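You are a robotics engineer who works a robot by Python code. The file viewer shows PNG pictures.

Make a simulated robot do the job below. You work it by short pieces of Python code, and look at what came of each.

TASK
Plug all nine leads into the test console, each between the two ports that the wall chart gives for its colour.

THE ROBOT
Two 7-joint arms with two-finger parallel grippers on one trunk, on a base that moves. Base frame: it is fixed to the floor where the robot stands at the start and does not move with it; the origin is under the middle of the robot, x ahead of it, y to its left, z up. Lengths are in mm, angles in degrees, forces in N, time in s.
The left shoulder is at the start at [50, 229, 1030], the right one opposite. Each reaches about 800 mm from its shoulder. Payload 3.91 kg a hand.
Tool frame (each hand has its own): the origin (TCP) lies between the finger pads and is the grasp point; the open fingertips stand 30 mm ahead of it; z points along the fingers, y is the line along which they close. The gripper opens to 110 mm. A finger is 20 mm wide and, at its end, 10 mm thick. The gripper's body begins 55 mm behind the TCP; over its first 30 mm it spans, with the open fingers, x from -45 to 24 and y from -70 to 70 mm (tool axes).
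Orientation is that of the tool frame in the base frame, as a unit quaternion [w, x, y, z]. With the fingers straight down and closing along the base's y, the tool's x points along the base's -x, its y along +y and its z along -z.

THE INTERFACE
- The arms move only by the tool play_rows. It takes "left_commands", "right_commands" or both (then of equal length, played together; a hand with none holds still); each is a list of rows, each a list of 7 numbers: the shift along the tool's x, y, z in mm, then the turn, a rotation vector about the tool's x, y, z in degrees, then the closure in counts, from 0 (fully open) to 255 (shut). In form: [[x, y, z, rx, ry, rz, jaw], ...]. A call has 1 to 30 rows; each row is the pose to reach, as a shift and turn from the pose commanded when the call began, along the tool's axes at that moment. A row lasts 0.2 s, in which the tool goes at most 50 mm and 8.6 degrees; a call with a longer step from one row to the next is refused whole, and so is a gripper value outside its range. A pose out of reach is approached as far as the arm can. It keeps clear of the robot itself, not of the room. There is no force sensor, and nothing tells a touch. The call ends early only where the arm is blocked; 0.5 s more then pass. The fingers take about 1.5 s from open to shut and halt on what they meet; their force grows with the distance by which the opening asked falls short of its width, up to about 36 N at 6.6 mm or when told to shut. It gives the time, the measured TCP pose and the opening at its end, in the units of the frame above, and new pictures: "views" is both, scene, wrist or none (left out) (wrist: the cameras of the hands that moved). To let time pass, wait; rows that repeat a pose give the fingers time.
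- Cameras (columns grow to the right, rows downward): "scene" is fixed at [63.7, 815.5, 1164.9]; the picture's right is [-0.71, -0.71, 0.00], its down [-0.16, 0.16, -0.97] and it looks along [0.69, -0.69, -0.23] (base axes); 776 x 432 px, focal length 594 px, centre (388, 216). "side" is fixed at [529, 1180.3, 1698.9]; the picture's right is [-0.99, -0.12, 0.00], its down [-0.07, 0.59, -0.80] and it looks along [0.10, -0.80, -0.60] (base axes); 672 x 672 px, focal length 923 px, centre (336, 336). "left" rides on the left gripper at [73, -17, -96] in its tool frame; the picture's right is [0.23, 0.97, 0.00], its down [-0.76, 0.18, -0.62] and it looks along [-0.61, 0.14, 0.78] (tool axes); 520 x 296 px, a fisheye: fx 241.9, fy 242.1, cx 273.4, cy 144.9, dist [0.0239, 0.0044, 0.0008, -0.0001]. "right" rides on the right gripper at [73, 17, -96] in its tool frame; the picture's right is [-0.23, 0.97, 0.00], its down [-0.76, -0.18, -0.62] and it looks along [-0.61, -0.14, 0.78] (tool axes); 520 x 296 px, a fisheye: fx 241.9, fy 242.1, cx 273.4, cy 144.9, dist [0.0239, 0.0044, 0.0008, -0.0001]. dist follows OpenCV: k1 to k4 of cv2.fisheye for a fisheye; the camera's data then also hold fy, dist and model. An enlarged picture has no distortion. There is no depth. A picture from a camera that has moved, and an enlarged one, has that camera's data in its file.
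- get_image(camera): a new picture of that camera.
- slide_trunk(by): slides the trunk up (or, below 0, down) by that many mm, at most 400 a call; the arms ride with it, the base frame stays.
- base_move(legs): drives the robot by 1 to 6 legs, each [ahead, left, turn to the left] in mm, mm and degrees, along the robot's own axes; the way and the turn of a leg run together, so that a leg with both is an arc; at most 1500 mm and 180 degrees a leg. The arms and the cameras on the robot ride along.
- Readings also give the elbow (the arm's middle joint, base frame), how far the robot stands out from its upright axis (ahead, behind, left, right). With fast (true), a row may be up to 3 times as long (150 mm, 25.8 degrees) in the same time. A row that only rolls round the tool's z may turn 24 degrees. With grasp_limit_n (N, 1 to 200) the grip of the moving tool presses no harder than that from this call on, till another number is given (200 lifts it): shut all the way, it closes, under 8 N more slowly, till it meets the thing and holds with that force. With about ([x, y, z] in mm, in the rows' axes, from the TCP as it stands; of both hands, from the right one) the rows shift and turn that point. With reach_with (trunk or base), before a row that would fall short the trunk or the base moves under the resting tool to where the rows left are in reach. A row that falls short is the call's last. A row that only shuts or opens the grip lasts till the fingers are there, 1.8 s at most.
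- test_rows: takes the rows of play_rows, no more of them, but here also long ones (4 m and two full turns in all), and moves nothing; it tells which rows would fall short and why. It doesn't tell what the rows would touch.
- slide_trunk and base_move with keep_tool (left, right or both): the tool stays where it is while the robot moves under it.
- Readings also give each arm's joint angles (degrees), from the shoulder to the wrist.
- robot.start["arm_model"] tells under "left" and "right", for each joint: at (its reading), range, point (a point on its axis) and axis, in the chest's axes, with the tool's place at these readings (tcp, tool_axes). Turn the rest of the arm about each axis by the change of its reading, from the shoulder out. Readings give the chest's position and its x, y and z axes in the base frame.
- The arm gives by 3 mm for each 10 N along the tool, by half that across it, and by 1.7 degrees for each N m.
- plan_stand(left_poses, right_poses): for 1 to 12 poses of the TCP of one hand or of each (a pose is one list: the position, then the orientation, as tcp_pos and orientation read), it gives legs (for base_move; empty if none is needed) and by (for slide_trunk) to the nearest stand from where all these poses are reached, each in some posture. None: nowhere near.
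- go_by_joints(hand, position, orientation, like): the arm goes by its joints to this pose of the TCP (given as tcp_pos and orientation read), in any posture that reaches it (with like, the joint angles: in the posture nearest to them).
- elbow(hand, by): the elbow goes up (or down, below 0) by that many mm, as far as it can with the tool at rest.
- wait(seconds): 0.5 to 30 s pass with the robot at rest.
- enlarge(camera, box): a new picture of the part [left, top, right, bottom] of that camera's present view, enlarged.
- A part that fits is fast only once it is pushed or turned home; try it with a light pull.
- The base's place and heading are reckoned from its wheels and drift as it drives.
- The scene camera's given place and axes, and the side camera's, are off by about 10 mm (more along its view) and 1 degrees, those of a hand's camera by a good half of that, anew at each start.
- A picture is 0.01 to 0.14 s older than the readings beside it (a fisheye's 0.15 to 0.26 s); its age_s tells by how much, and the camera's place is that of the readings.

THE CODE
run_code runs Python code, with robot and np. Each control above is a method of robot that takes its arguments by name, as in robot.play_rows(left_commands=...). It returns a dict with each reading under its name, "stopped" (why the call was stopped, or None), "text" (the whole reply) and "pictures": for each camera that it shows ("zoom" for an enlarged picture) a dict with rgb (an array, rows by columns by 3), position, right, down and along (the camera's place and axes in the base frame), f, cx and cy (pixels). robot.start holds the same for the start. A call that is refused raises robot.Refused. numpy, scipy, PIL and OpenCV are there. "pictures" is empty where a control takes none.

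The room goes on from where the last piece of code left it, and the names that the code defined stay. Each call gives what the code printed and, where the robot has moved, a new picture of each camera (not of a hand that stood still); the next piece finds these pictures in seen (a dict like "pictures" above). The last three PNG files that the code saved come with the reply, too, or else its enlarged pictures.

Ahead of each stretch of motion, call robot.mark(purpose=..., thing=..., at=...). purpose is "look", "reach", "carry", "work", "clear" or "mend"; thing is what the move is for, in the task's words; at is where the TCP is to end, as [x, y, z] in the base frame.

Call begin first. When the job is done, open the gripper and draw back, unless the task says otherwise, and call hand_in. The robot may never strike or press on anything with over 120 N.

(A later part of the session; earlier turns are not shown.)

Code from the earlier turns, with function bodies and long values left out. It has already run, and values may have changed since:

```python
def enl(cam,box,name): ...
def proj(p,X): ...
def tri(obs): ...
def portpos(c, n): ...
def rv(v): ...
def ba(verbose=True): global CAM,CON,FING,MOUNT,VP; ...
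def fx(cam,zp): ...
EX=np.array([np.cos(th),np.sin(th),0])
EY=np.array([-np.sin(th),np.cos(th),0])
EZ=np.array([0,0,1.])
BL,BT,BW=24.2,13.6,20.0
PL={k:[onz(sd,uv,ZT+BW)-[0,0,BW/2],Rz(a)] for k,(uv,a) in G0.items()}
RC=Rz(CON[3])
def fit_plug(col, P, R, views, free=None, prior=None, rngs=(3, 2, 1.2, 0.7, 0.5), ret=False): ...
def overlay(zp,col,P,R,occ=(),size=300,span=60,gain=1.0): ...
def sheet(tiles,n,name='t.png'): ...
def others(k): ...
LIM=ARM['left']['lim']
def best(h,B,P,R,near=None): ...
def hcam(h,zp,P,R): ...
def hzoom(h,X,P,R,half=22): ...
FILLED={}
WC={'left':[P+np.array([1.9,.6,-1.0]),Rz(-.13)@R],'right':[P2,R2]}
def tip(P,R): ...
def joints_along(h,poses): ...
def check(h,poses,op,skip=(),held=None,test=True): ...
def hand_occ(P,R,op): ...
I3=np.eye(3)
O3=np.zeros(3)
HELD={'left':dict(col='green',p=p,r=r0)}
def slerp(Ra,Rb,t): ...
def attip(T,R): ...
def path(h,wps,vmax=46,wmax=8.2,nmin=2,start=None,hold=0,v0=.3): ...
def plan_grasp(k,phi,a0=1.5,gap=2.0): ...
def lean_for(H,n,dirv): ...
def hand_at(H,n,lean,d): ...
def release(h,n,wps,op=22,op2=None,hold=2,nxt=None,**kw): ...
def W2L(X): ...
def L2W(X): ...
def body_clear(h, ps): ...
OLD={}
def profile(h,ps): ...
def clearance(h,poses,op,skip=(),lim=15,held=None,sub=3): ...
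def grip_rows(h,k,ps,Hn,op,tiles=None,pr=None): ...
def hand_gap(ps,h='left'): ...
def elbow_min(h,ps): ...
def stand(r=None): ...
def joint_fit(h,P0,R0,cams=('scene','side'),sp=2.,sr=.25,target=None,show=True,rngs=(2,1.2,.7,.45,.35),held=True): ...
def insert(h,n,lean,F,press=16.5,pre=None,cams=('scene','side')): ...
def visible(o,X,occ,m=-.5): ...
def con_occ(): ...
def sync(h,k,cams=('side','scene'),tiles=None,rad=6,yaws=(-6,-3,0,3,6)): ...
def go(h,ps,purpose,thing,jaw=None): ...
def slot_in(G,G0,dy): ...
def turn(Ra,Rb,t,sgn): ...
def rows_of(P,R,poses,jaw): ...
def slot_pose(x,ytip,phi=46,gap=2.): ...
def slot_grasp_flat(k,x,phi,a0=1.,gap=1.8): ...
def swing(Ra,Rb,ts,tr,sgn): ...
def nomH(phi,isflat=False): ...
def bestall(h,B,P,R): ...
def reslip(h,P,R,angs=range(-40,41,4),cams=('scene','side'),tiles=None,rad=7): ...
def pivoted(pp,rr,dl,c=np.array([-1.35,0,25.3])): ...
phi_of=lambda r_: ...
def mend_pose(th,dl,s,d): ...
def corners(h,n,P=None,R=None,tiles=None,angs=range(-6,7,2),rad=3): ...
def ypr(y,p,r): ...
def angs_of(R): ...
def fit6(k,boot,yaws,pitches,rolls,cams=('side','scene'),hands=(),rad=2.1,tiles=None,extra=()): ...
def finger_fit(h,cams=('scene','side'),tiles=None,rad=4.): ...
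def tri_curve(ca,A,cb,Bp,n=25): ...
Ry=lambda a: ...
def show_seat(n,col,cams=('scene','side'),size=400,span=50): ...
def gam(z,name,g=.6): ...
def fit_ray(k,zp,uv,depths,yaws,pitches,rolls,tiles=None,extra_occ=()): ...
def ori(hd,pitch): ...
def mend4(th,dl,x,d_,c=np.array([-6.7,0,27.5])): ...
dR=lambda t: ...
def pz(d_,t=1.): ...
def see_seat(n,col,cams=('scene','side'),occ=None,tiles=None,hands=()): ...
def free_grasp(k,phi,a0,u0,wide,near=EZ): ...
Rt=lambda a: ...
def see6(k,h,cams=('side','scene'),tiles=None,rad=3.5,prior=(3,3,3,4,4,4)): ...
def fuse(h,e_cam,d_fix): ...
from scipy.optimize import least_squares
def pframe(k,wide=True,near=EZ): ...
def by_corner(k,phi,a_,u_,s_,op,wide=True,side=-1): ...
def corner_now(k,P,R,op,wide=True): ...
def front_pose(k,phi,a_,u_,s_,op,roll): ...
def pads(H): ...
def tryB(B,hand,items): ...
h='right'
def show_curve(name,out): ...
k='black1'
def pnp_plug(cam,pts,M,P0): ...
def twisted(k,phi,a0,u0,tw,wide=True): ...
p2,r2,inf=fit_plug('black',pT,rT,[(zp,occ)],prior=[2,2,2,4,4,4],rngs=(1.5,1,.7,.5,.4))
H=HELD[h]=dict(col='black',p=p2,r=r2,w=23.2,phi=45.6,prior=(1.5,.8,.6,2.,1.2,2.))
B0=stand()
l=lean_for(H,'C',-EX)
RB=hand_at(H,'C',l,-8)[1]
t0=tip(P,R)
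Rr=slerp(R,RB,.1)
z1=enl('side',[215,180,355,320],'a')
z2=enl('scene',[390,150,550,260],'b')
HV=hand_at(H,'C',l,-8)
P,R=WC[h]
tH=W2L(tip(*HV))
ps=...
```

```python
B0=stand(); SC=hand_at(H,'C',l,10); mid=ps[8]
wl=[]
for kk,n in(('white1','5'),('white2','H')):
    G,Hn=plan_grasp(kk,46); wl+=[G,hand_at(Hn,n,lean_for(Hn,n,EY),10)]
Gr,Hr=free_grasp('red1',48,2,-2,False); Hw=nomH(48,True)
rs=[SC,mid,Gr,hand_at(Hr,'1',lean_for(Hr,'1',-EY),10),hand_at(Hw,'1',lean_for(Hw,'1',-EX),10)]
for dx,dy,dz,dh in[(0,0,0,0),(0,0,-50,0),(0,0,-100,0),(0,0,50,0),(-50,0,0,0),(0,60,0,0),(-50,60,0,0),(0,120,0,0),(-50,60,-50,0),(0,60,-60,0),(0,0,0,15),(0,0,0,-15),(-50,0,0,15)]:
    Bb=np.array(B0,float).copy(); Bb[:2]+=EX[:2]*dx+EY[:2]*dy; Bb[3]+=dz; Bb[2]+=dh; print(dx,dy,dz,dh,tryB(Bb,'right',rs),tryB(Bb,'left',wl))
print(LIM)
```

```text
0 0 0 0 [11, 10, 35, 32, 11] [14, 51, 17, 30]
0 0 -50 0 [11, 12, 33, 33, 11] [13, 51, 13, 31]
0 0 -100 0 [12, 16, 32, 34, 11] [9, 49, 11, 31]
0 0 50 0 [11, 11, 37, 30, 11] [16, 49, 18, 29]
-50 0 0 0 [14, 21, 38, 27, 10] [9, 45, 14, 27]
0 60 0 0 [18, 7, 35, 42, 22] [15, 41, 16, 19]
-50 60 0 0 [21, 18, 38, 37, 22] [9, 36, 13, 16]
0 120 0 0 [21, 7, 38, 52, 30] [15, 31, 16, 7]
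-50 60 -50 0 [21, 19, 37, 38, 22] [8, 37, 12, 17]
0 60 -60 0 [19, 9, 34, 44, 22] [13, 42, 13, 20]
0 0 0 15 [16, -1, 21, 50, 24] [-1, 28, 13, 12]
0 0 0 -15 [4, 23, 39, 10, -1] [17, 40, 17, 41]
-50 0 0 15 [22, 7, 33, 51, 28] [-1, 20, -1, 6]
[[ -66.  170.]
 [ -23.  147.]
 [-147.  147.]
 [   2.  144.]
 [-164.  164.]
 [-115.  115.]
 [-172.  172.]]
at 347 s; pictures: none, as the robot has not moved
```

```python
f=(.03,.15,.45,.83)
wps=[attip(L2W([-2,-460,120]),slerp(R,RB,f[0])),attip(L2W([-12,-320,130]),slerp(R,RB,f[1])),attip(L2W([-15,-185,112]),slerp(R,RB,f[2])),attip(L2W([-19,-106,78]),slerp(R,RB,f[3])),attip(L2W(tH+[-15,0,12]),RB),HV]
ps=path(h,wps,vmax=36,hold=3); check(h,ps,23,held=(H['p'],H['r'])); profile(h,ps)
go(h,ps,'carry','black lead')
z1=enl('side',[190,200,400,410],'a'); gam(z1,'a',.6)
z2=enl('scene',[340,160,540,300],'b'); gam(z2,'b',.6)
F=joint_fit(h,*WC[h],cams=('scene',),target='C',rngs=(3,2,1.2,.7,.45,.35))
```

```text
25 rows; ik: min margin 0, max step 14, end [  78   -8 -104   99   44 -111  131], none at []
  clear: {('plug', 'console'): (8.0, 21), ('finger', 'plugB'): (9.9, 24)}
  test: every row is in reach
33/280 32/263 29/238 25/214 21/193 19/175 17/162 15/150 14/136 14/120 15/104 16/89 17/74 20/61 23/50 22/41 18/35 14/31 11/31 10/35 11/45 11/48 11/48 11/48 11/48
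t 352.1 read-cmd [-0.14 -1.85  0.32] [-0.23 -0.18  0.02] open 22.6 q [  89  -12 -112   99   56 -102  139] elb [ 652  -22 1171] chest z 1186.8
blobs  0.00 edges 2:3/0.10 3:2/0.12 6:2/0.13 A:4/0.12 B:4/0.15 C:9/0.16 D:3/0.13 E:4/0.16 F:3/0.15 G:3/0.10 hand:52/0.08 scene:51/0.10
hand-cmd [-1.48  1.94  0.18] [-0.23 -0.25  0.21] slip [ 0.12 -0.16 -0.05 -1.02  0.4  -0.21]
NOSE [-0.9   1.72  8.17] sd [0.21 0.22 0.1 ]
at 352 s; pictures: scene, right, side, a.png, b.png, t.png
```

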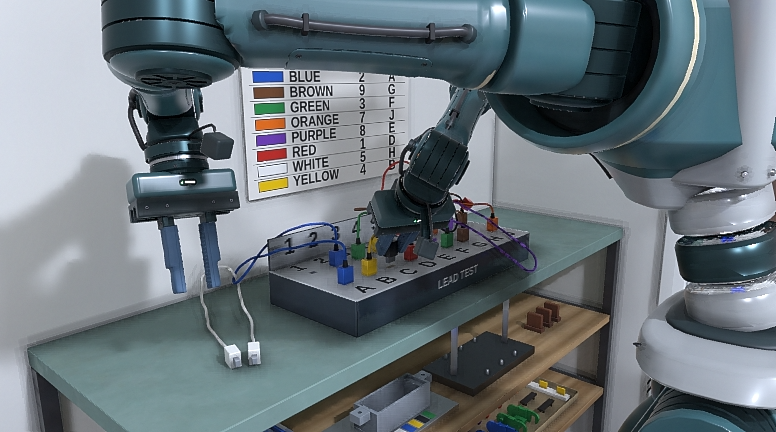

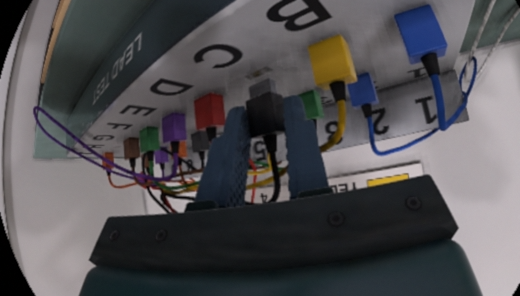

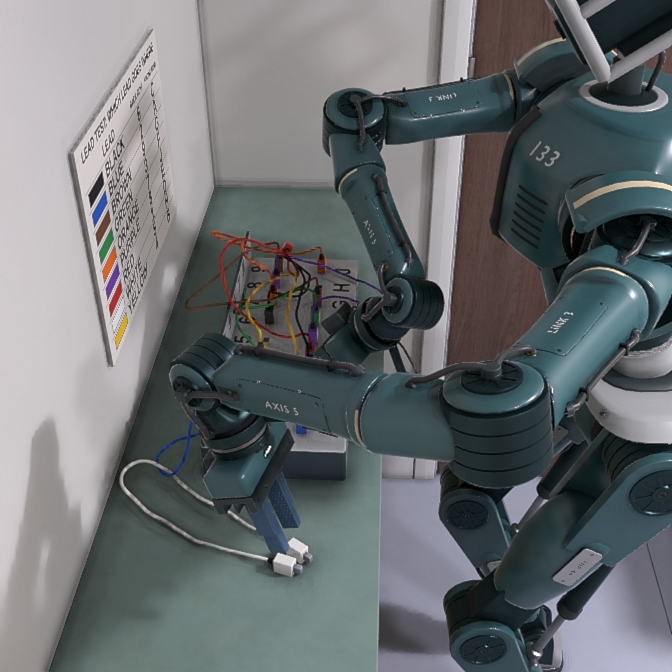

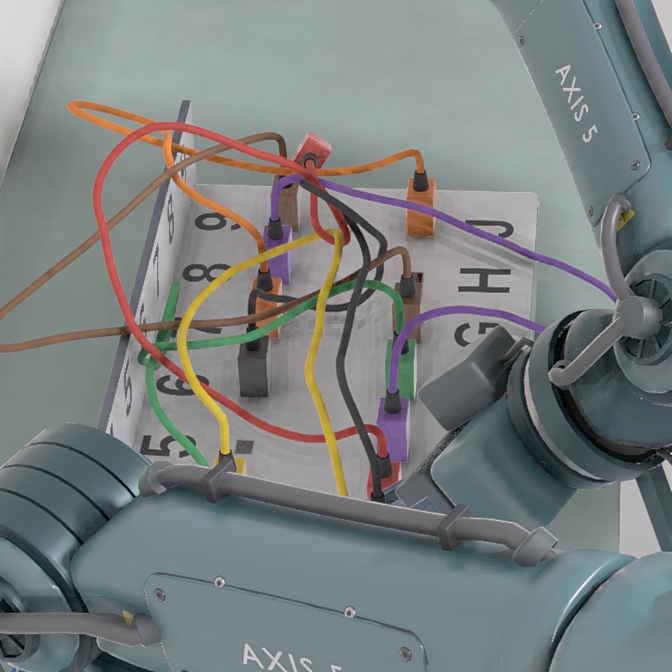

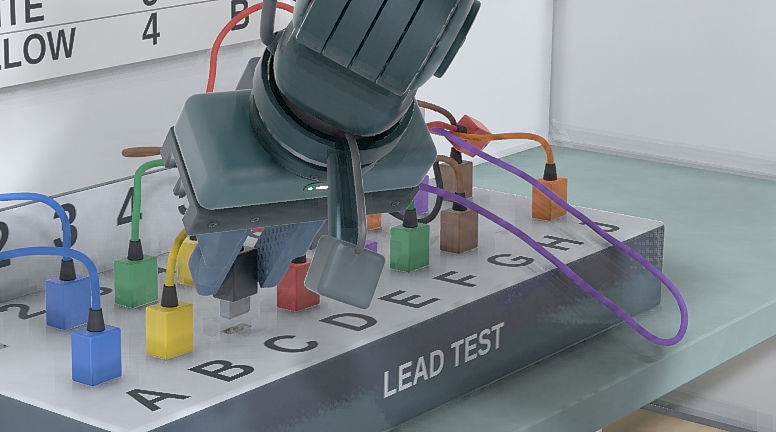

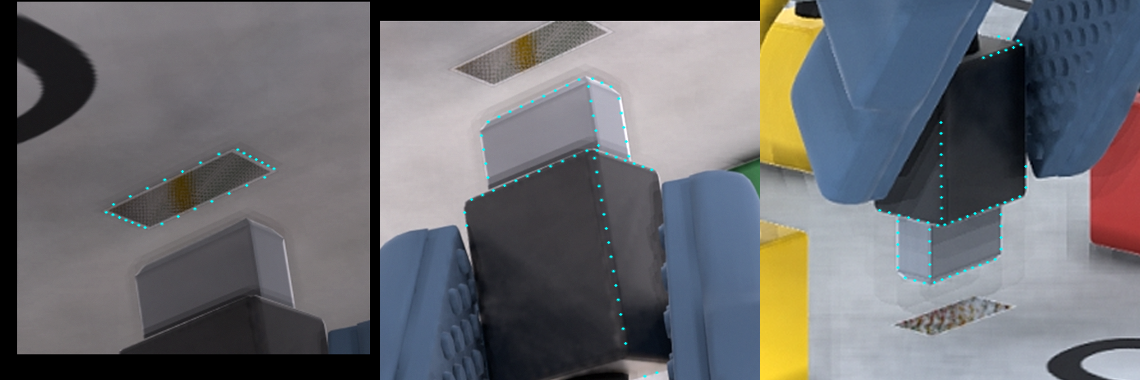

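```python
Ht=dict(H,p=F['p'],r=F['r']); t=robot.test_rows(right_commands=rows_of(F['P'],F['R'],[hand_at(Ht,'C',l,d) for d in(-6,0,10,16.5)],255))['text']; print(t)
assert t.startswith('every row')
F2=insert(h,'C',l,F,cams=('scene',))
z2=enl('scene',[372,240,412,272],'b'); gam(z2,'b',.6)
```

```text
every row is in reach
t 355.6 read-cmd [ 2.11 -3.83 -2.38] [-0.04  0.25 -0.19] open 22.6 q [  87  -12 -114   97   55 -101  140] elb [ 656  -18 1164] chest z 1187.6
blobs  0.00 edges 2:1/0.10 3:1/0.16 4:1/0.16 6:1/0.14 A:4/0.11 B:4/0.12 D:2/0.15 E:4/0.16 F:4/0.17 G:3/0.10 hand:13/0.10 scene:16/0.11
hand-cmd [ 0.71  0.04 -2.42] [-0.13  0.02 -0.19] slip [-0.18  0.16  0.19  1.95 -0.88  1.13]
NOSE [  0.08   0.38 -10.22] sd [0.5  0.48 0.16]
SEATED, HOLDS
at 356 s; pictures: scene, right, side, t.png, b.png
```

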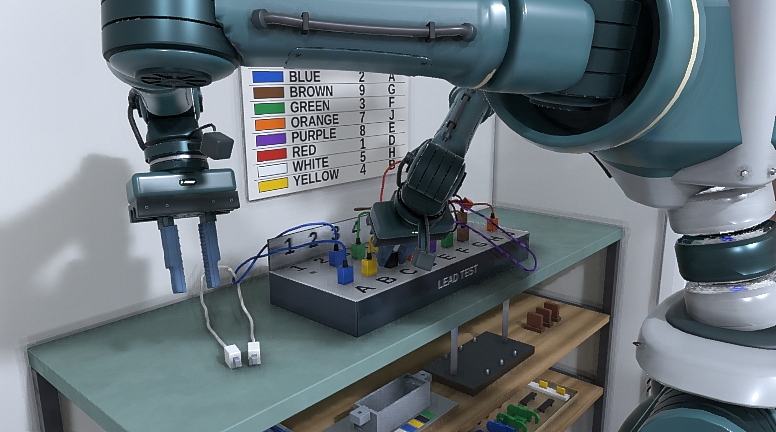

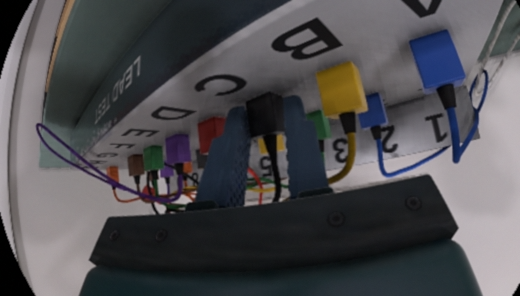

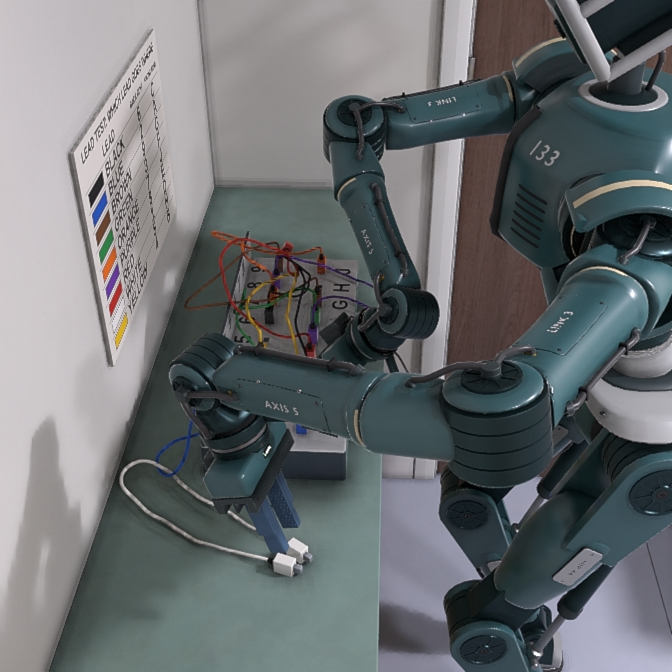

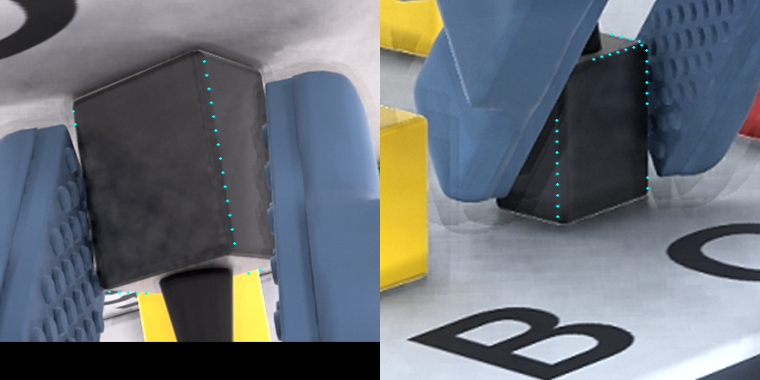

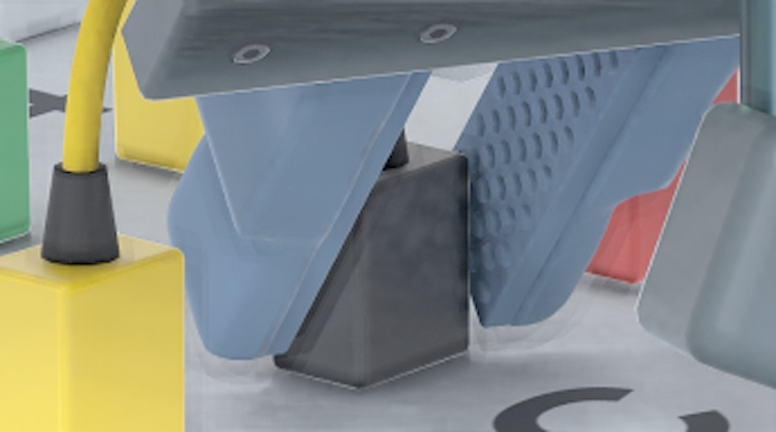

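```python
FILLED['C']='black'
z1=enl('side',[262,225,318,281],'a'); gam(z1,'a',.6)
z2=enl('scene',[440,182,500,227],'b'); gam(z2,'b',.55)
```

```text
at 356 s; pictures: a.png, b.png
```

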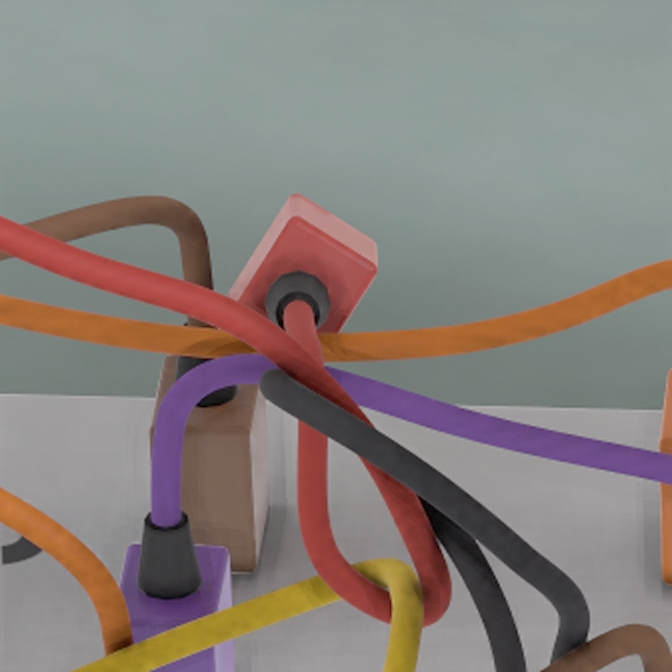

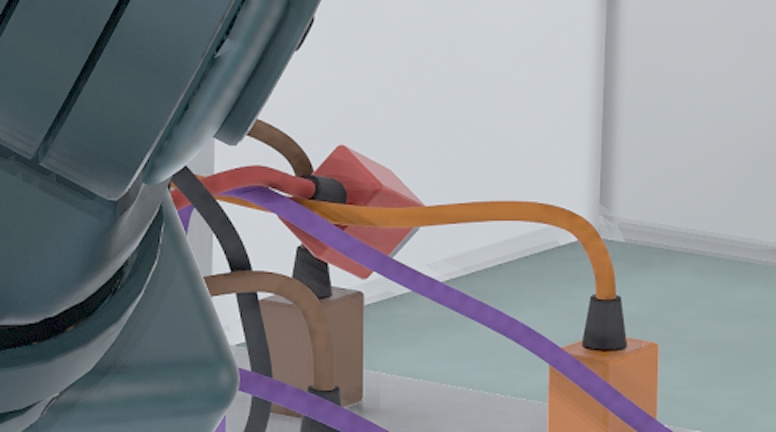

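```python
k='red1'
ca=fx('side',z1); cb=fx('scene',z2)
X,e=tri([(ca,(298,305)),(cb,(312,187))]); print(W2L(X),e)
tl=[]; fit6(k,X,[-92,-87,-82,-77],[12,17,22,27],[25,32,39],rad=2.1,tiles=tl); sheet(tl,2,'a.png')
Pp,Rp=PL[k]; print(RC.T@Rp)
for z in(24,34): print('9',z,Rp.T@(portpos(CON,'9')+EZ*z-Pp))
B0=stand()
for wide in(False,True):
    G,Hn=free_grasp(k,48,2,-2,wide); d=-EX if wide else -EY; S=hand_at(Hn,'1',lean_for(Hn,'1',d),10)
    print(wide,np.round(RC.T@G[1][:,2],2),bestall(h,B0,*G),clearance(h,[G],26 if wide else 20,skip=(k,),lim=20,sub=1),'||',bestall(h,B0,*S),clearance(h,[S],Hn['w'],lim=20,sub=1))
```

```text
[  54.23 -368.34   52.67] [0.1, 0.1]
red1 [  56.04 -385.96   44.87] ypr [-78.3  25.1  34.7] low 84.3 score 0.65 rms 0.15 n 59
[[ 0.13  0.85 -0.51]
 [-0.9  -0.13 -0.43]
 [-0.42  0.52  0.74]]
9 24 [ 17.12   2.21 -19.8 ]
9 34 [ 12.87   7.36 -12.36]
False [ 0.44 -0.38 -0.81] 23 [ 101   39 -121  120   55  -86   11] | 10 [ 114   31 -137  120 -119   74 -161] {('finger', 'plug9'): (12.7, 0)} || 32 [ 72   9 -91  76  95 -44 -32] | 29 [  84    7 -109   76  -65   32  143] {('finger', 'console'): (3.3, 0), ('finger', 'plug2'): (3.8, 0), ('rail', 'sign'): (7.8, 0), ('cam', 'plug4'): (5.8, 0)}
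True [-0.47 -0.58 -0.66] 9 [  99    8 -137   63  116 -104  -91] | 9 [  99    8 -137   63  -64  104   89] {('finger', 'plug8'): (6.2, 0), ('finger', 'plug9'): (-2.4, 0), ('rail', 'sign'): (8.2, 0)} || 11 [ 62 -12 -89  79  20 -92  90] | 10 [  70  -12  -97   79 -151   88  -83] {('finger', 'console'): (3.3, 0), ('finger', 'plug2'): (15.2, 0)}
at 356 s; pictures: a.png
```

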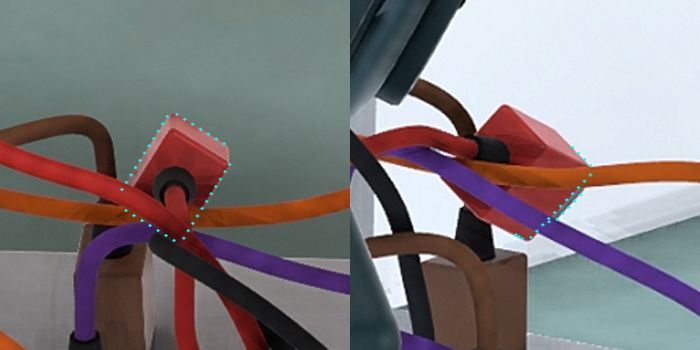

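```python
for phi in(50,53):
    G,Hn=free_grasp(k,phi,2,-2,False); S=hand_at(Hn,'1',lean_for(Hn,'1',-EY),10); print(phi,best(h,B0,*G)[0],clearance(h,[S],14,lim=20,sub=1))
G,Hn=free_grasp(k,51,2,-2,False); pre=(G[0]-G[1][:,2]*24+PL[k][1][:,2]*8,G[1]); print(W2L(tip(*pre)))
P,R=WC[h]; t0=tip(P,R); Rr=G[1]
wps=[attip(t0-R[:,2]*28+EZ*4,R),attip(L2W([-24,-115,92]),slerp(R,Rr,.25)),attip(L2W([-14,-220,125]),slerp(R,Rr,.65)),attip(L2W([12,-335,118]),slerp(R,Rr,.97)),pre]
ps=path(h,wps,hold=3); check(h,ps,28); profile(h,ps)
```

```text
50 24.547847632312894 {('finger', 'console'): (3.6, 0), ('finger', 'plug2'): (5.3, 0), ('rail', 'sign'): (10.3, 0), ('cam', 'plug4'): (10.5, 0)}
53 24.097894496680226 {('finger', 'console'): (4.0, 0), ('finger', 'plug2'): (7.5, 0), ('rail', 'sign'): (14.0, 0), ('cam', 'plug4'): (17.8, 0)}
[  43.07 -380.     67.66]
22 rows; ik: min margin 9, max step 10, end [ 116   29 -134  123   66  -80   20], none at []
  clear: {('finger', 'console'): (15.0, 0), ('finger', 'plugB'): (7.7, 0), ('finger', 'plugC'): (1.9, 0), ('finger', 'red1'): (12.7, 18)}
  test: every row is in reach
10/41 8/30 10/31 11/33 13/36 15/40 17/46 19/52 23/60 25/67 22/76 21/83 19/91 18/100 17/111 17/131 19/143 20/150 21/152 21/152 21/152 21/152
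at 356 s; pictures: scene, side
```

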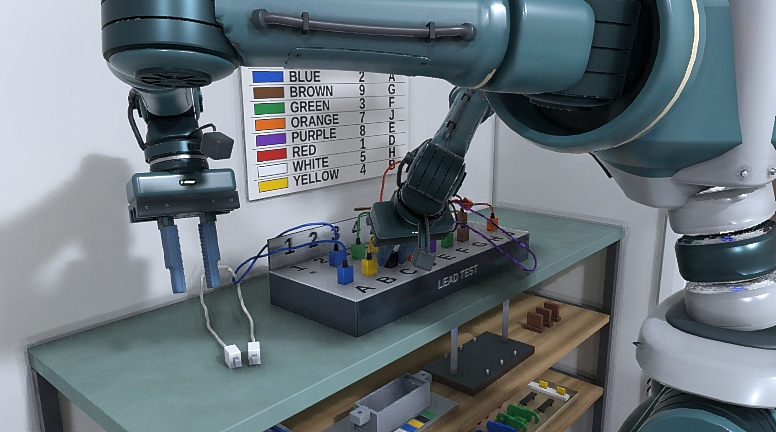

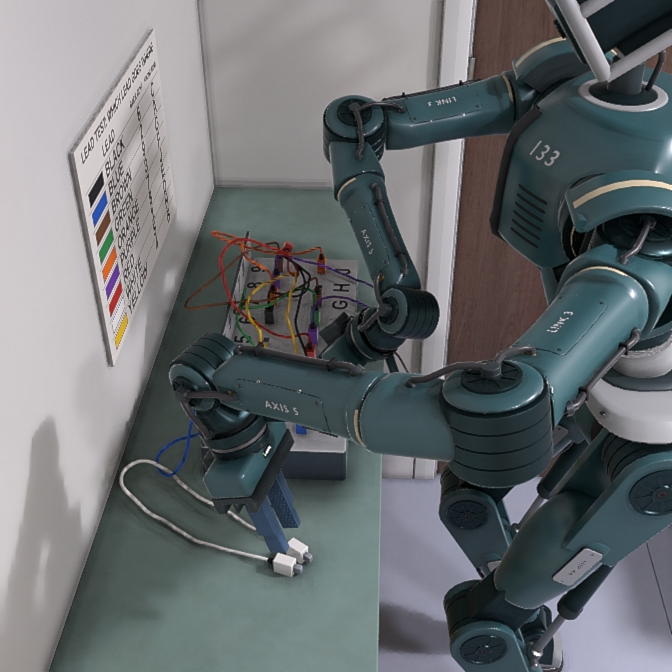

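```python
release(h,'C',wps,op=28,op2=20,hold=3,nxt=('reach','red lead',G[0]))
see_seat('C','black',cams=('scene',))
Fh=joint_fit(h,*WC[h],held=False,show=False,rngs=(4,3,2,1.2,.7,.45,.35))
z1=enl('side',[262,225,318,281],'a'); gam(z1,'a',.6)
z2=enl('scene',[435,180,495,225],'b'); gam(z2,'b',.55)
z3=enl('right',[215,70,335,190],'c'); gam(z3,'c',.55)
```

```text
t 356.2 read-cmd [ 2.18 -4.26 -1.12] [ 0.39 -0.18 -0.29] open 27.9 q [  87  -11 -114   97   54 -101  141] elb [ 653  -20 1163] chest z 1187.7
t 360.7 read-cmd [ 0.15 -3.37 -0.91] [ 0.16 -0.16 -0.22] open 19.8 q [ 110   35 -127  123   63  -86   16] elb [ 620 -268 1266] chest z 1184.8
C black nose [  0.16  -0.1  -10.27] axis [-0.02  0.02 -1.  ] score 0.86 rms 0.12 n 85
blobs  0.00 edges 9:2/0.17 G:0/0.12 H:10/0.12 J:1/0.13
hand-cmd [-2.01 -2.49  2.98] [ 0.01  0.1  -0.09] slip
at 361 s; pictures: scene, right, side, a.png, b.png, c.png
```

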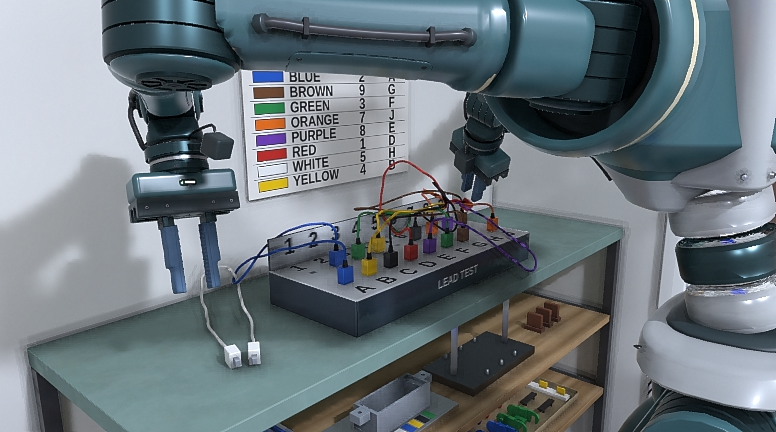

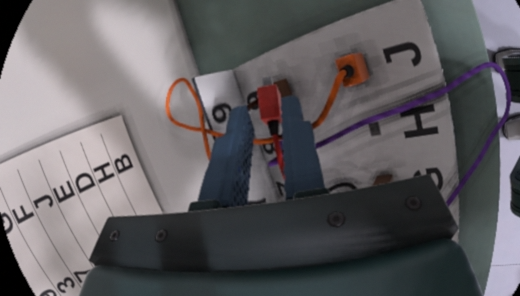

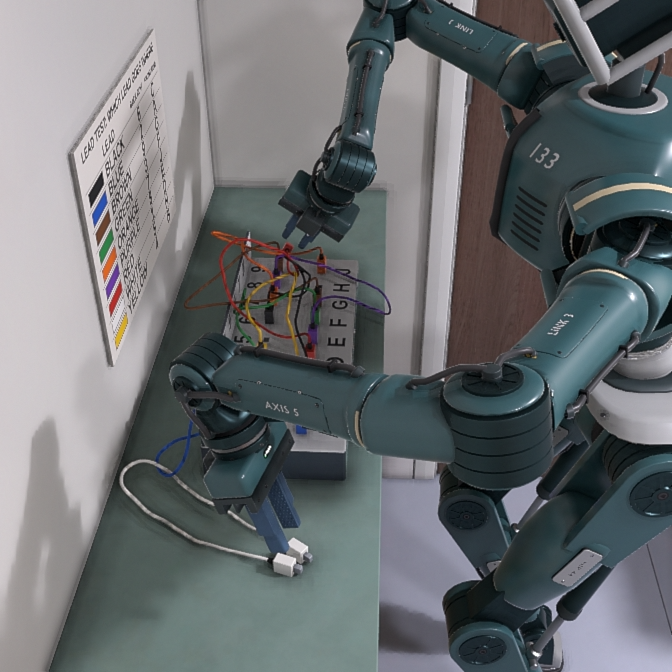

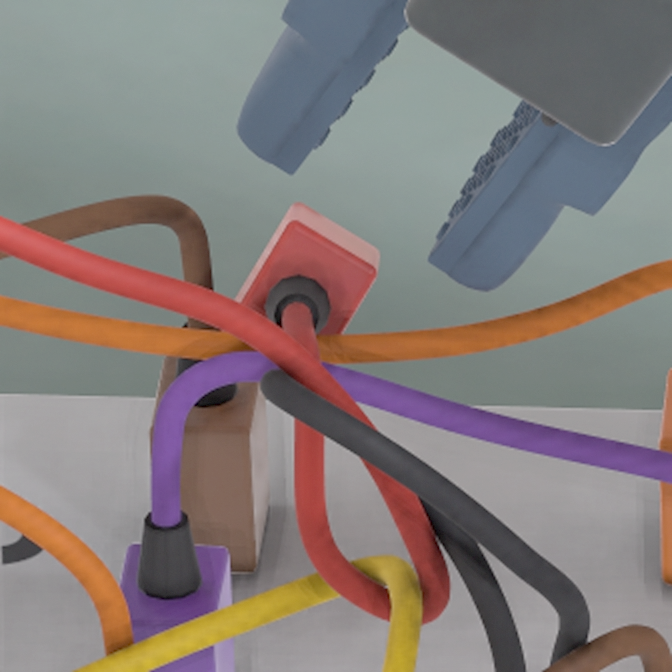

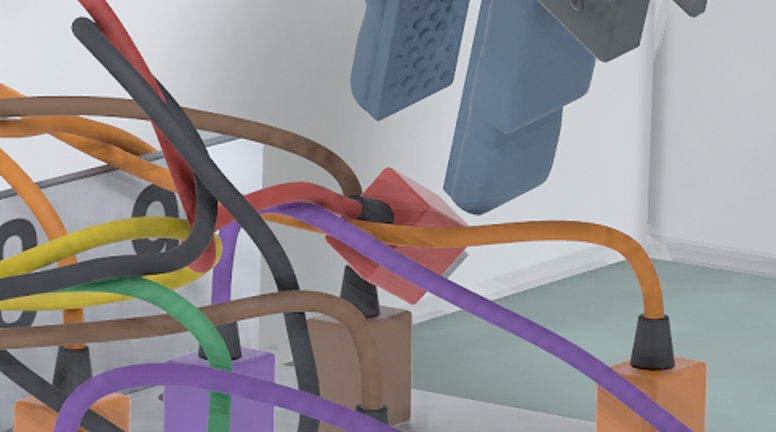

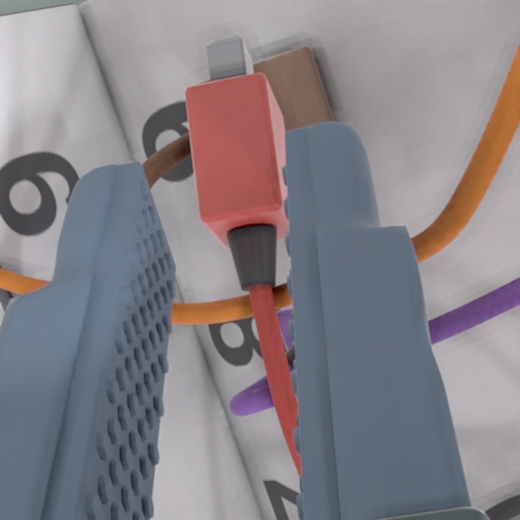

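```python
WC[h][0]=WC[h][0]+np.array([-2,-2.5,1.5])
d=finger_fit(h,rad=3); WC[h][0]=WC[h][0]+d
tl=[]; f_,hh=see6(k,h,tiles=tl,rad=2.8,prior=(3,3,3,5,5,5)); sheet(tl,3,'a.png')
print(W2L(f_[0]),angs_of(f_[1]),W2L(hh[0]),angs_of(hh[1]))
```

```text
fingers seen - cmd [ 1.52  1.12 -2.33] score 109.5 of 175
red1 moved [-0.46 -0.46 -2.18] [-1.88 -2.67 -3.91] score 0.68 rms 0.18 n 112
  hand sees it off by (tool axes) [-1.91 -0.52 -0.03] [-0.25  2.55  3.42] score 0.74 rms 0.10 n 63
[  55.58 -386.41   42.7 ] [-83.5  25.   30.6] [  56.61 -384.76   42.4 ] [-78.8  25.4  32.3]
at 361 s; pictures: a.png
```

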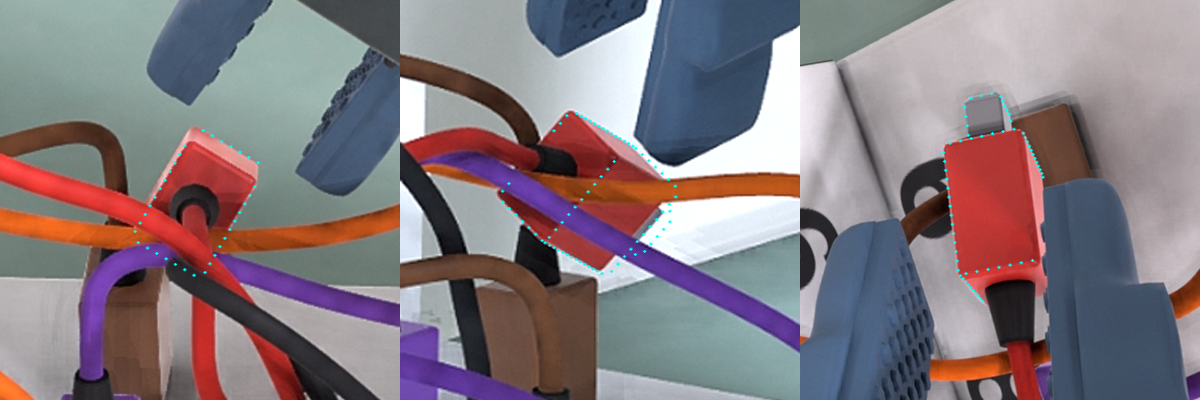

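```python
ca=fx('side',z1); cb=fx('scene',z2); cc=hcam(h,z3,*WC[h])
b=11.7; yb=6.7; zt=9.7
obs=[(ca,(294,219),(-b,yb,zt)),(ca,(377,268),(-b,-yb,zt)),(ca,(299,204),(b,yb,zt)),(ca,(377,250),(b,-yb,zt)),
     (cb,(387,167),(-b,yb,zt)),(cb,(415,304),(b,-yb,-zt)),(cb,(326,239),(-b,yb,-zt)),(cb,(357,206),(-22,0,0)),
     (cc,(187,89),(b,yb,zt)),(cc,(261,73),(b,-yb,zt)),(cc,(202,221),(-b,yb,zt)),(cc,(276,205),(-b,-yb,zt)),(cc,(207,43),(21.8,3.1,4.7)),(cc,(241,38),(21.8,-3.1,4.7)),(ca,(298,312),(-22,0,0))]
P0,R0=hh
def f(x):
    P_,R_=P0+x[:3],rv(x[3:6])@R0; out=[]
    for c,uv,m in obs:
        X=P_+R_@m+(x[6:9] if c is cc else 0); sc=c['f']/((X-c['position'])@c['along']); out.append((proj(c,X)[0]-uv)/sc/.25)
    return np.r_[np.ravel(out),x[6:9]/1.5]
s=least_squares(f,np.zeros(9)); x=s.x; print(np.round(f(x)[:-3].reshape(-1,2)*.25,1).tolist()); Pn,Rn=P0+x[:3],rv(x[3:6])@R0; print(W2L(Pn),angs_of(Rn),'hand off',-x[6:9])
occ=others(k)+con_occ()+hand_occ(*WC[h],20)
sheet([overlay(ca,'red',Pn,Rn,occ,400,span=60,gain=1.5),overlay(cb,'red',Pn,Rn,occ,400,span=60,gain=1.5),overlay(cc,'red',Pn+x[6:9],Rn,occ,400,span=60,gain=1.8)],3,'a.png')
```

```text
[[-0.2, -0.0], [0.2, -0.0], [-0.6, -0.2], [0.3, 0.1], [0.2, -0.5], [0.2, 0.5], [-0.2, -0.3], [-0.2, 0.3], [-0.3, 0.0], [0.2, 0.1], [-0.4, -0.1], [0.4, 0.2], [0.0, 0.1], [0.0, -0.3], [0.2, 0.2]]
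[  55.81 -385.91   43.39] [-80.4  25.3  31.5] hand off [-1.35 -1.45  1.52]
at 361 s; pictures: a.png
```

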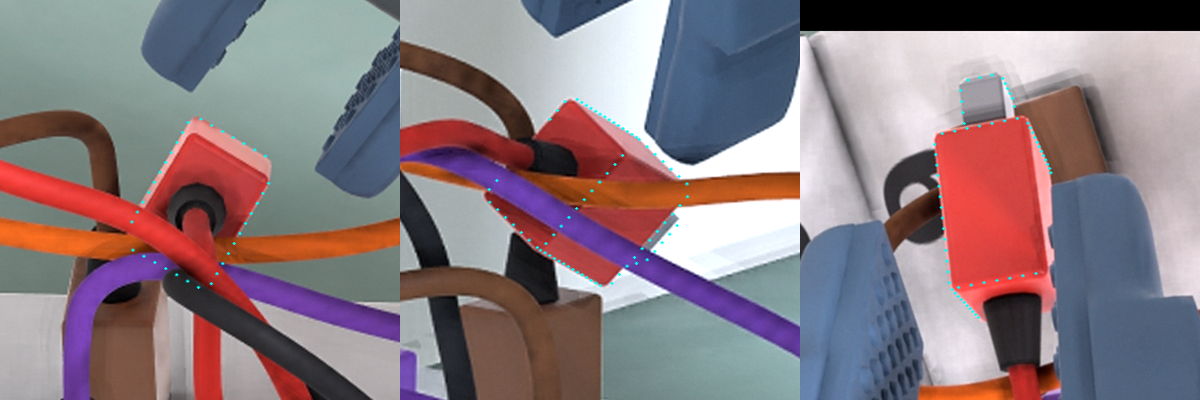

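```python
PL[k]=[Pn,Rn]; WC[h][0]=WC[h][0]-x[6:9]
G,Hn=free_grasp(k,50,2,-2.5,False); P_,a_,u_=pframe(k,False)
ps=path(h,[(G[0]+u_*17+a_*1,G[1]),(G[0]+u_*6+a_*3,G[1]),G],vmax=9,hold=2)
for p in ps: print(corner_now(k,*p,20,False))
go(h,ps,'reach','red lead')
z1=enl('side',[262,225,318,281],'a'); gam(z1,'a',.6)
z2=enl('scene',[435,180,495,225],'b'); gam(z2,'b',.55)
z3=enl('right',[215,70,335,190],'c'); gam(z3,'c',.55)
```

```text
[array([-19.1,  17.4,  -8.8]), array([-18.6,  16.7,  11.2])]
[array([-14.2,  15.8,  -9.2]), array([-13.8,  15.3,  10.8])]
[array([-7.2, 11.9, -9.7]), array([-7.1, 11.8, 10.3])]
[array([ -2.5,   5.6, -10. ]), array([-2.5,  5.6, 10. ])]
[array([ -1.1,  -2.1, -10. ]), array([-1.1, -2.1, 10. ])]
[array([ -2.2,  -7. , -10. ]), array([-2.2, -7. , 10. ])]
[array([ -3.6,  -9.2, -10. ]), array([-3.6, -9.2, 10. ])]
[array([ -4.2,  -9.9, -10. ]), array([-4.2, -9.9, 10. ])]
[array([ -4.2,  -9.9, -10. ]), array([-4.2, -9.9, 10. ])]
[array([ -4.2,  -9.9, -10. ]), array([-4.2, -9.9, 10. ])]
t 362.8 read-cmd [ 2.53 -0.41 -1.99] [ 0.28 -0.15 -0.03] open 19.8 q [ 104   36 -124  117   61  -84   11] elb [ 628 -274 1237] chest z 1185.3
at 363 s; pictures: scene, right, side, a.png, b.png, c.png
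```

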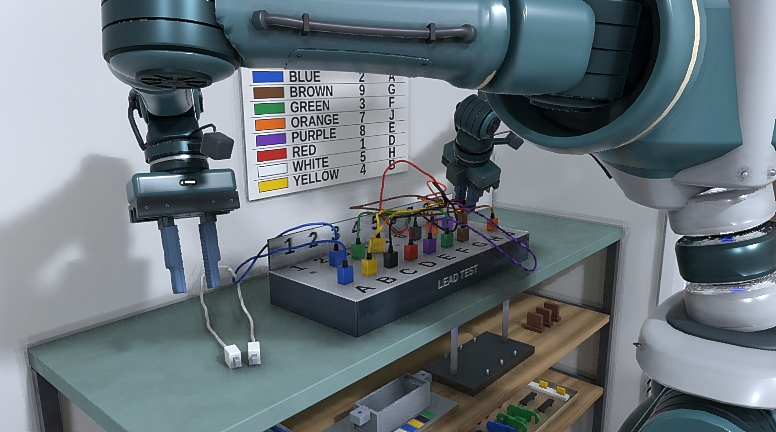

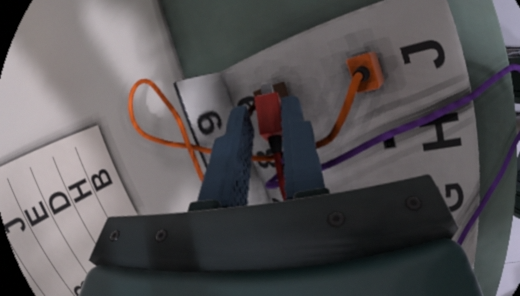

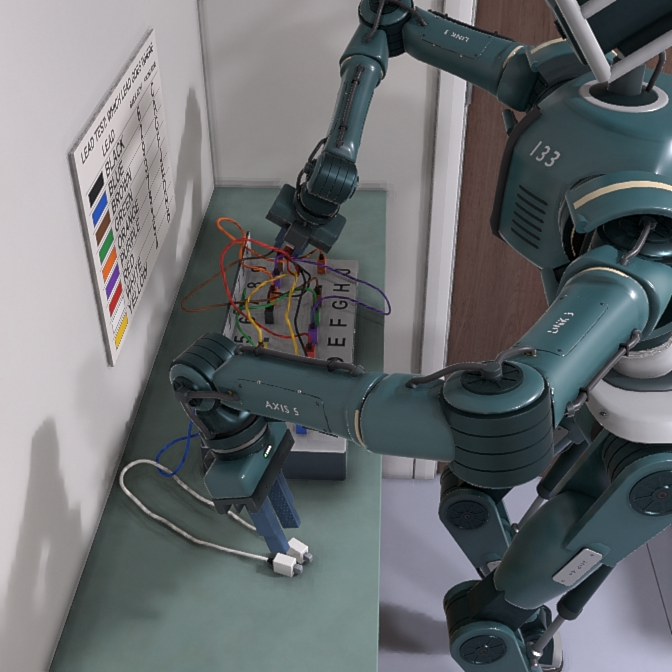

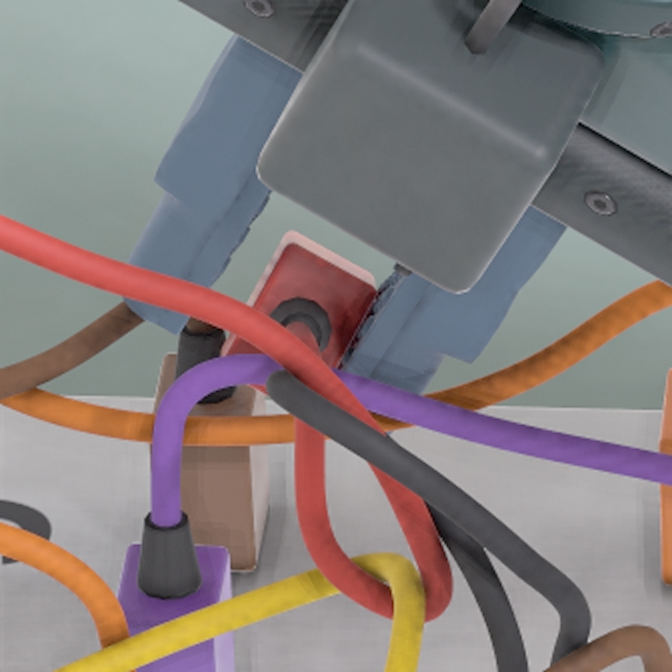

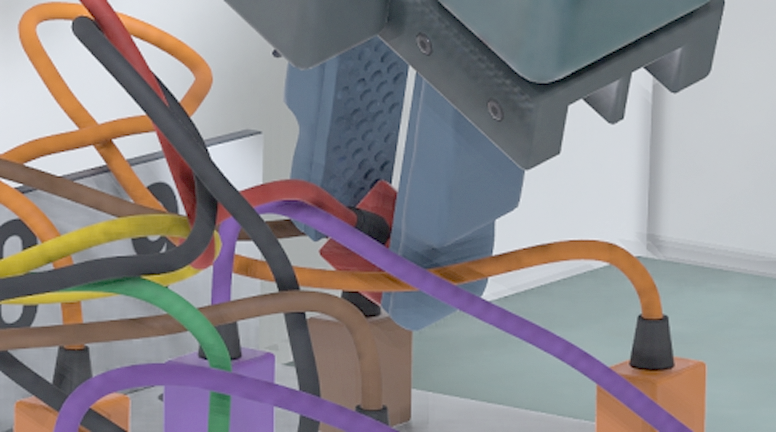

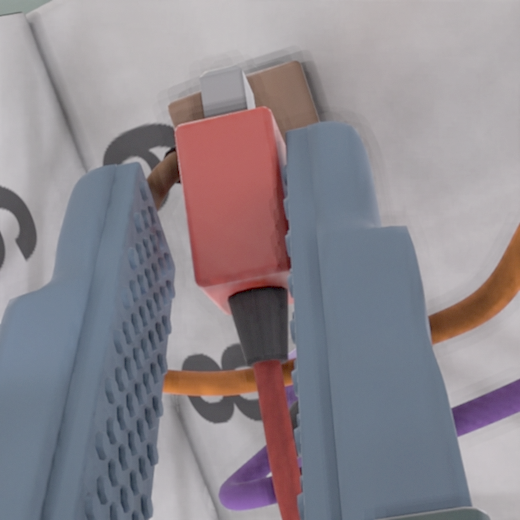

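```python
P,R=WC[h]; cT=hcam(h,z3,O3,I3)
obs=[((177,128),(b,yb,zt)),((270,109),(b,-yb,zt)),((196,285),(-b,yb,zt)),((288,266),(-b,-yb,zt)),((202,74),(21.8,3.1,4.7)),((243,68),(21.8,-3.1,4.7)),((267,357),(-22,0,0))]
p0,r0=R.T@(Pn-P),R.T@Rn
s=least_squares(lambda x:np.r_[np.ravel([proj(cT,p0+x[:3]+rv(x[3:])@r0@m)[0]-uv for uv,m in obs])/1.5,x[:3]/5,x[3:]/8],np.zeros(6))
pT,rT=p0+s.x[:3],rv(s.x[3:])@r0
zp=hzoom(h,pT+rT[:,0]*3,O3,I3,42); occ=hand_occ(O3,I3,20)
pT,rT,inf=fit_plug('red',pT,rT,[(zp,occ)],prior=[2,2,2,3,3,3],rngs=(1,.7,.5,.4)); print(pT,rT,inf['rms'],inf['n'],inf['sd'])
print(pads(dict(p=pT,r=rT,w=14)))
sheet([overlay(zp,'red',pT,rT,occ,600,span=56,gain=2.)],1,'a.png')
ca=fx('side',z1); cb=fx('scene',z2)
print(R.T@(tri([(ca,(287,243)),(cb,(386,181))])[0]-P), pT+rT@[-b,yb,zt])
```

```text
[-1.9   2.38 28.64] [[ 0.6  -0.03  0.8 ]
 [-0.01 -1.   -0.03]
 [ 0.8   0.01 -0.6 ]] 0.07335602535998878 53 [0.45 0.3  0.95 0.76 0.87 0.45]
('phi 53.0', [array([-3.5, -6.9]), array([8. , 8.4])])
[-0.67 -5.66 15.09] [-1.38 -4.48 13.52]
at 363 s; pictures: a.png
```

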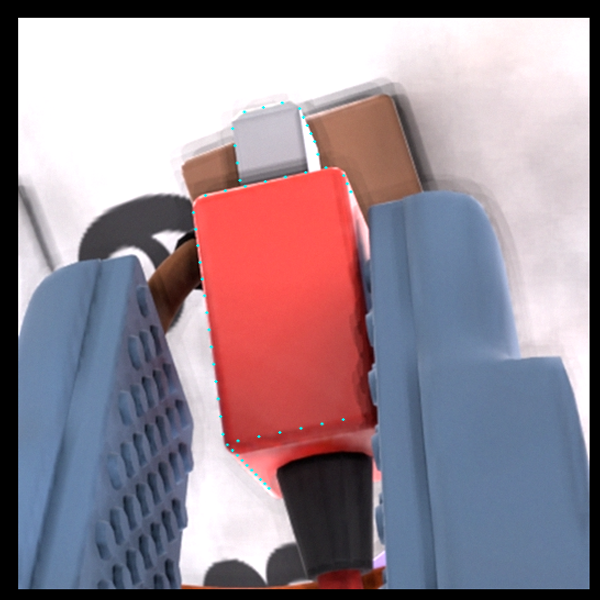

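```python
G=(P+R@np.array([-.5,2.8,.5]),R)
Hn=dict(col='red',p=np.array([pT[0]+.5,0,pT[2]-.5]),r=rv([0,-53,0])@np.diag([1.,-1,-1]),w=BT,phi=53); print(Hn['r'])
tl=[]; grip_rows(h,k,[G],Hn,20,tiles=tl,pr=(1.5,.15,1.5,.3,2.,.3)); H=HELD[h]; print(pads(H))
z1=enl('side',[262,225,318,281],'a'); gam(z1,'a',.6)
z3=enl('right',[215,70,335,190],'c'); gam(z3,'c',.55); sheet(tl,1,'b.png')
```

```text
[[ 0.6  0.   0.8]
 [ 0.  -1.   0. ]
 [ 0.8  0.  -0.6]]
t 363.5 read-cmd [ 3.6  -0.5  -1.24] [-0.02 -0.17 -0.02] open 13.0 q [ 103   36 -124  117   61  -85   11] elb [ 628 -271 1236] chest z 1185.4
in hand: off [-1.38  0.21  1.93] [-0.06  0.56  0.3 ] sd [0.38 0.11 0.71 0.29 0.8  0.25] rms 0.08 n 35
('phi 53.6', [array([-2. , -9.6]), array([9.4, 5.8])])
at 364 s; pictures: scene, right, side, a.png, c.png, b.png
```

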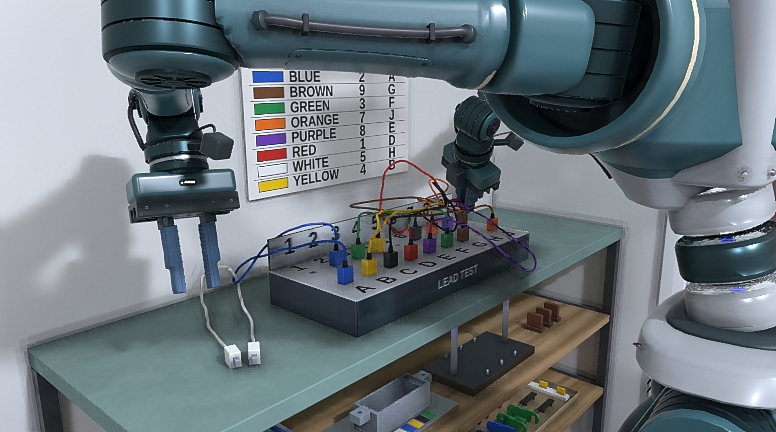

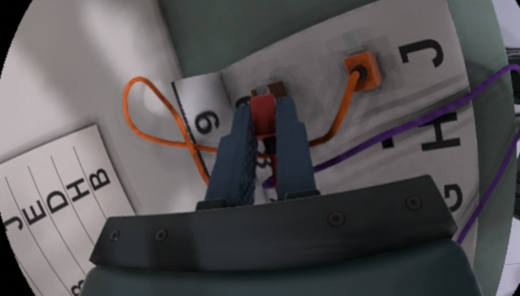

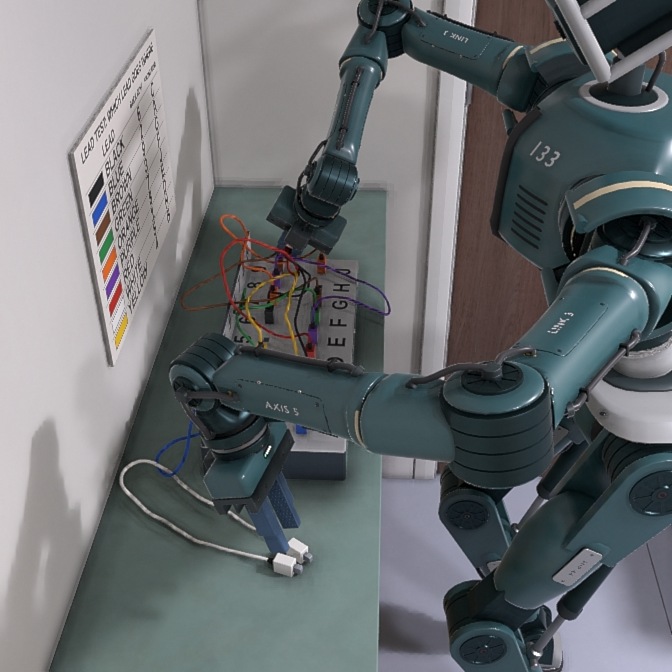

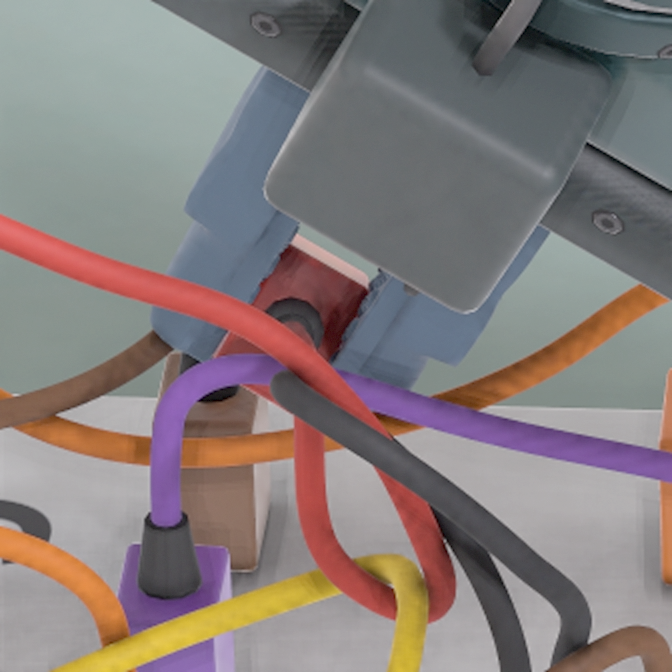

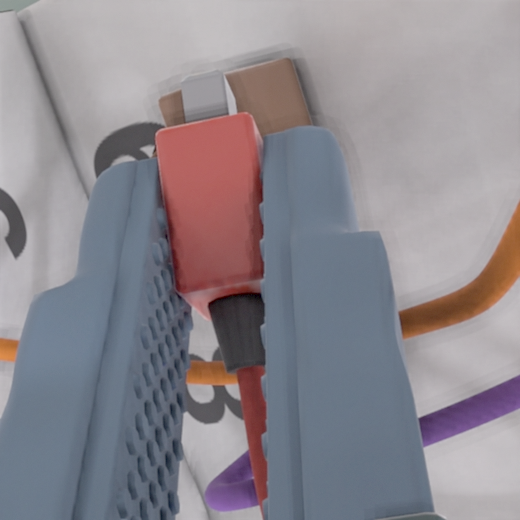

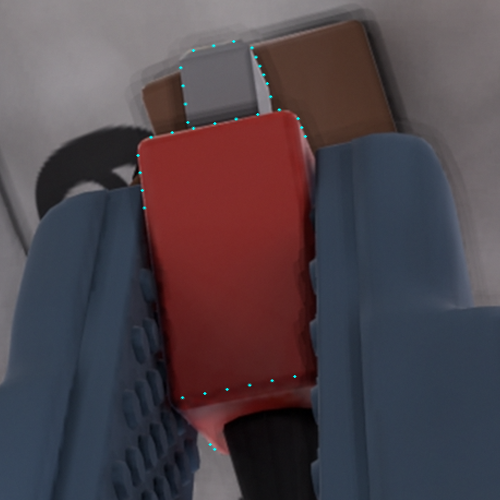

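```python
P,R=WC[h]; t0=tip(P,R); l=lean_for(H,'1',-EY); HV=hand_at(H,'1',l,-8); RB=HV[1]; u_=OLD[k][1][:,2]
for f,end in((.2,[25,-585,125]),(.35,[25,-585,125]),(.3,[50,-580,150]),(.3,[0,-580,120])):
    Rr=slerp(R,RB,f)
    ps=path(h,[attip(t0+u_*22-EY*4,R),attip(L2W([38,-450,92]),slerp(R,Rr,.4)),attip(L2W(end),Rr)],vmax=26,hold=1); print(np.round(RC.T@Rr[:,2],2),joints_along(h,ps),elbow_min(h,ps),clearance(h,ps,13,lim=25,sub=1))
```

```text
[ 0.34 -0.22 -0.92] ik: min margin 12, max step 18, end [ 119   85 -117  120   71  -81  -43], none at [] -426.9720502303817 {('finger', 'plug9'): (11.8, 0)}
[ 0.29 -0.06 -0.95] ik: min margin 1, max step 10, end [ 148   85 -146  114   84  -76  -53], none at [] -428.44882579420937 {('finger', 'plug9'): (11.4, 0)}
[ 0.31 -0.11 -0.94] ik: min margin 18, max step 10, end [ 124   80 -119  111   82  -80  -50], none at [] -421.59637515207703 {('finger', 'plug9'): (11.4, 0)}
[ 0.31 -0.11 -0.94] ik: min margin 12, max step 65, end [  6  97  -7 121  80 -74 -47], none at [] -431.61664795979425 {('finger', 'plug9'): (11.3, 0)}
at 364 s; pictures: none, as the robot has not moved
```

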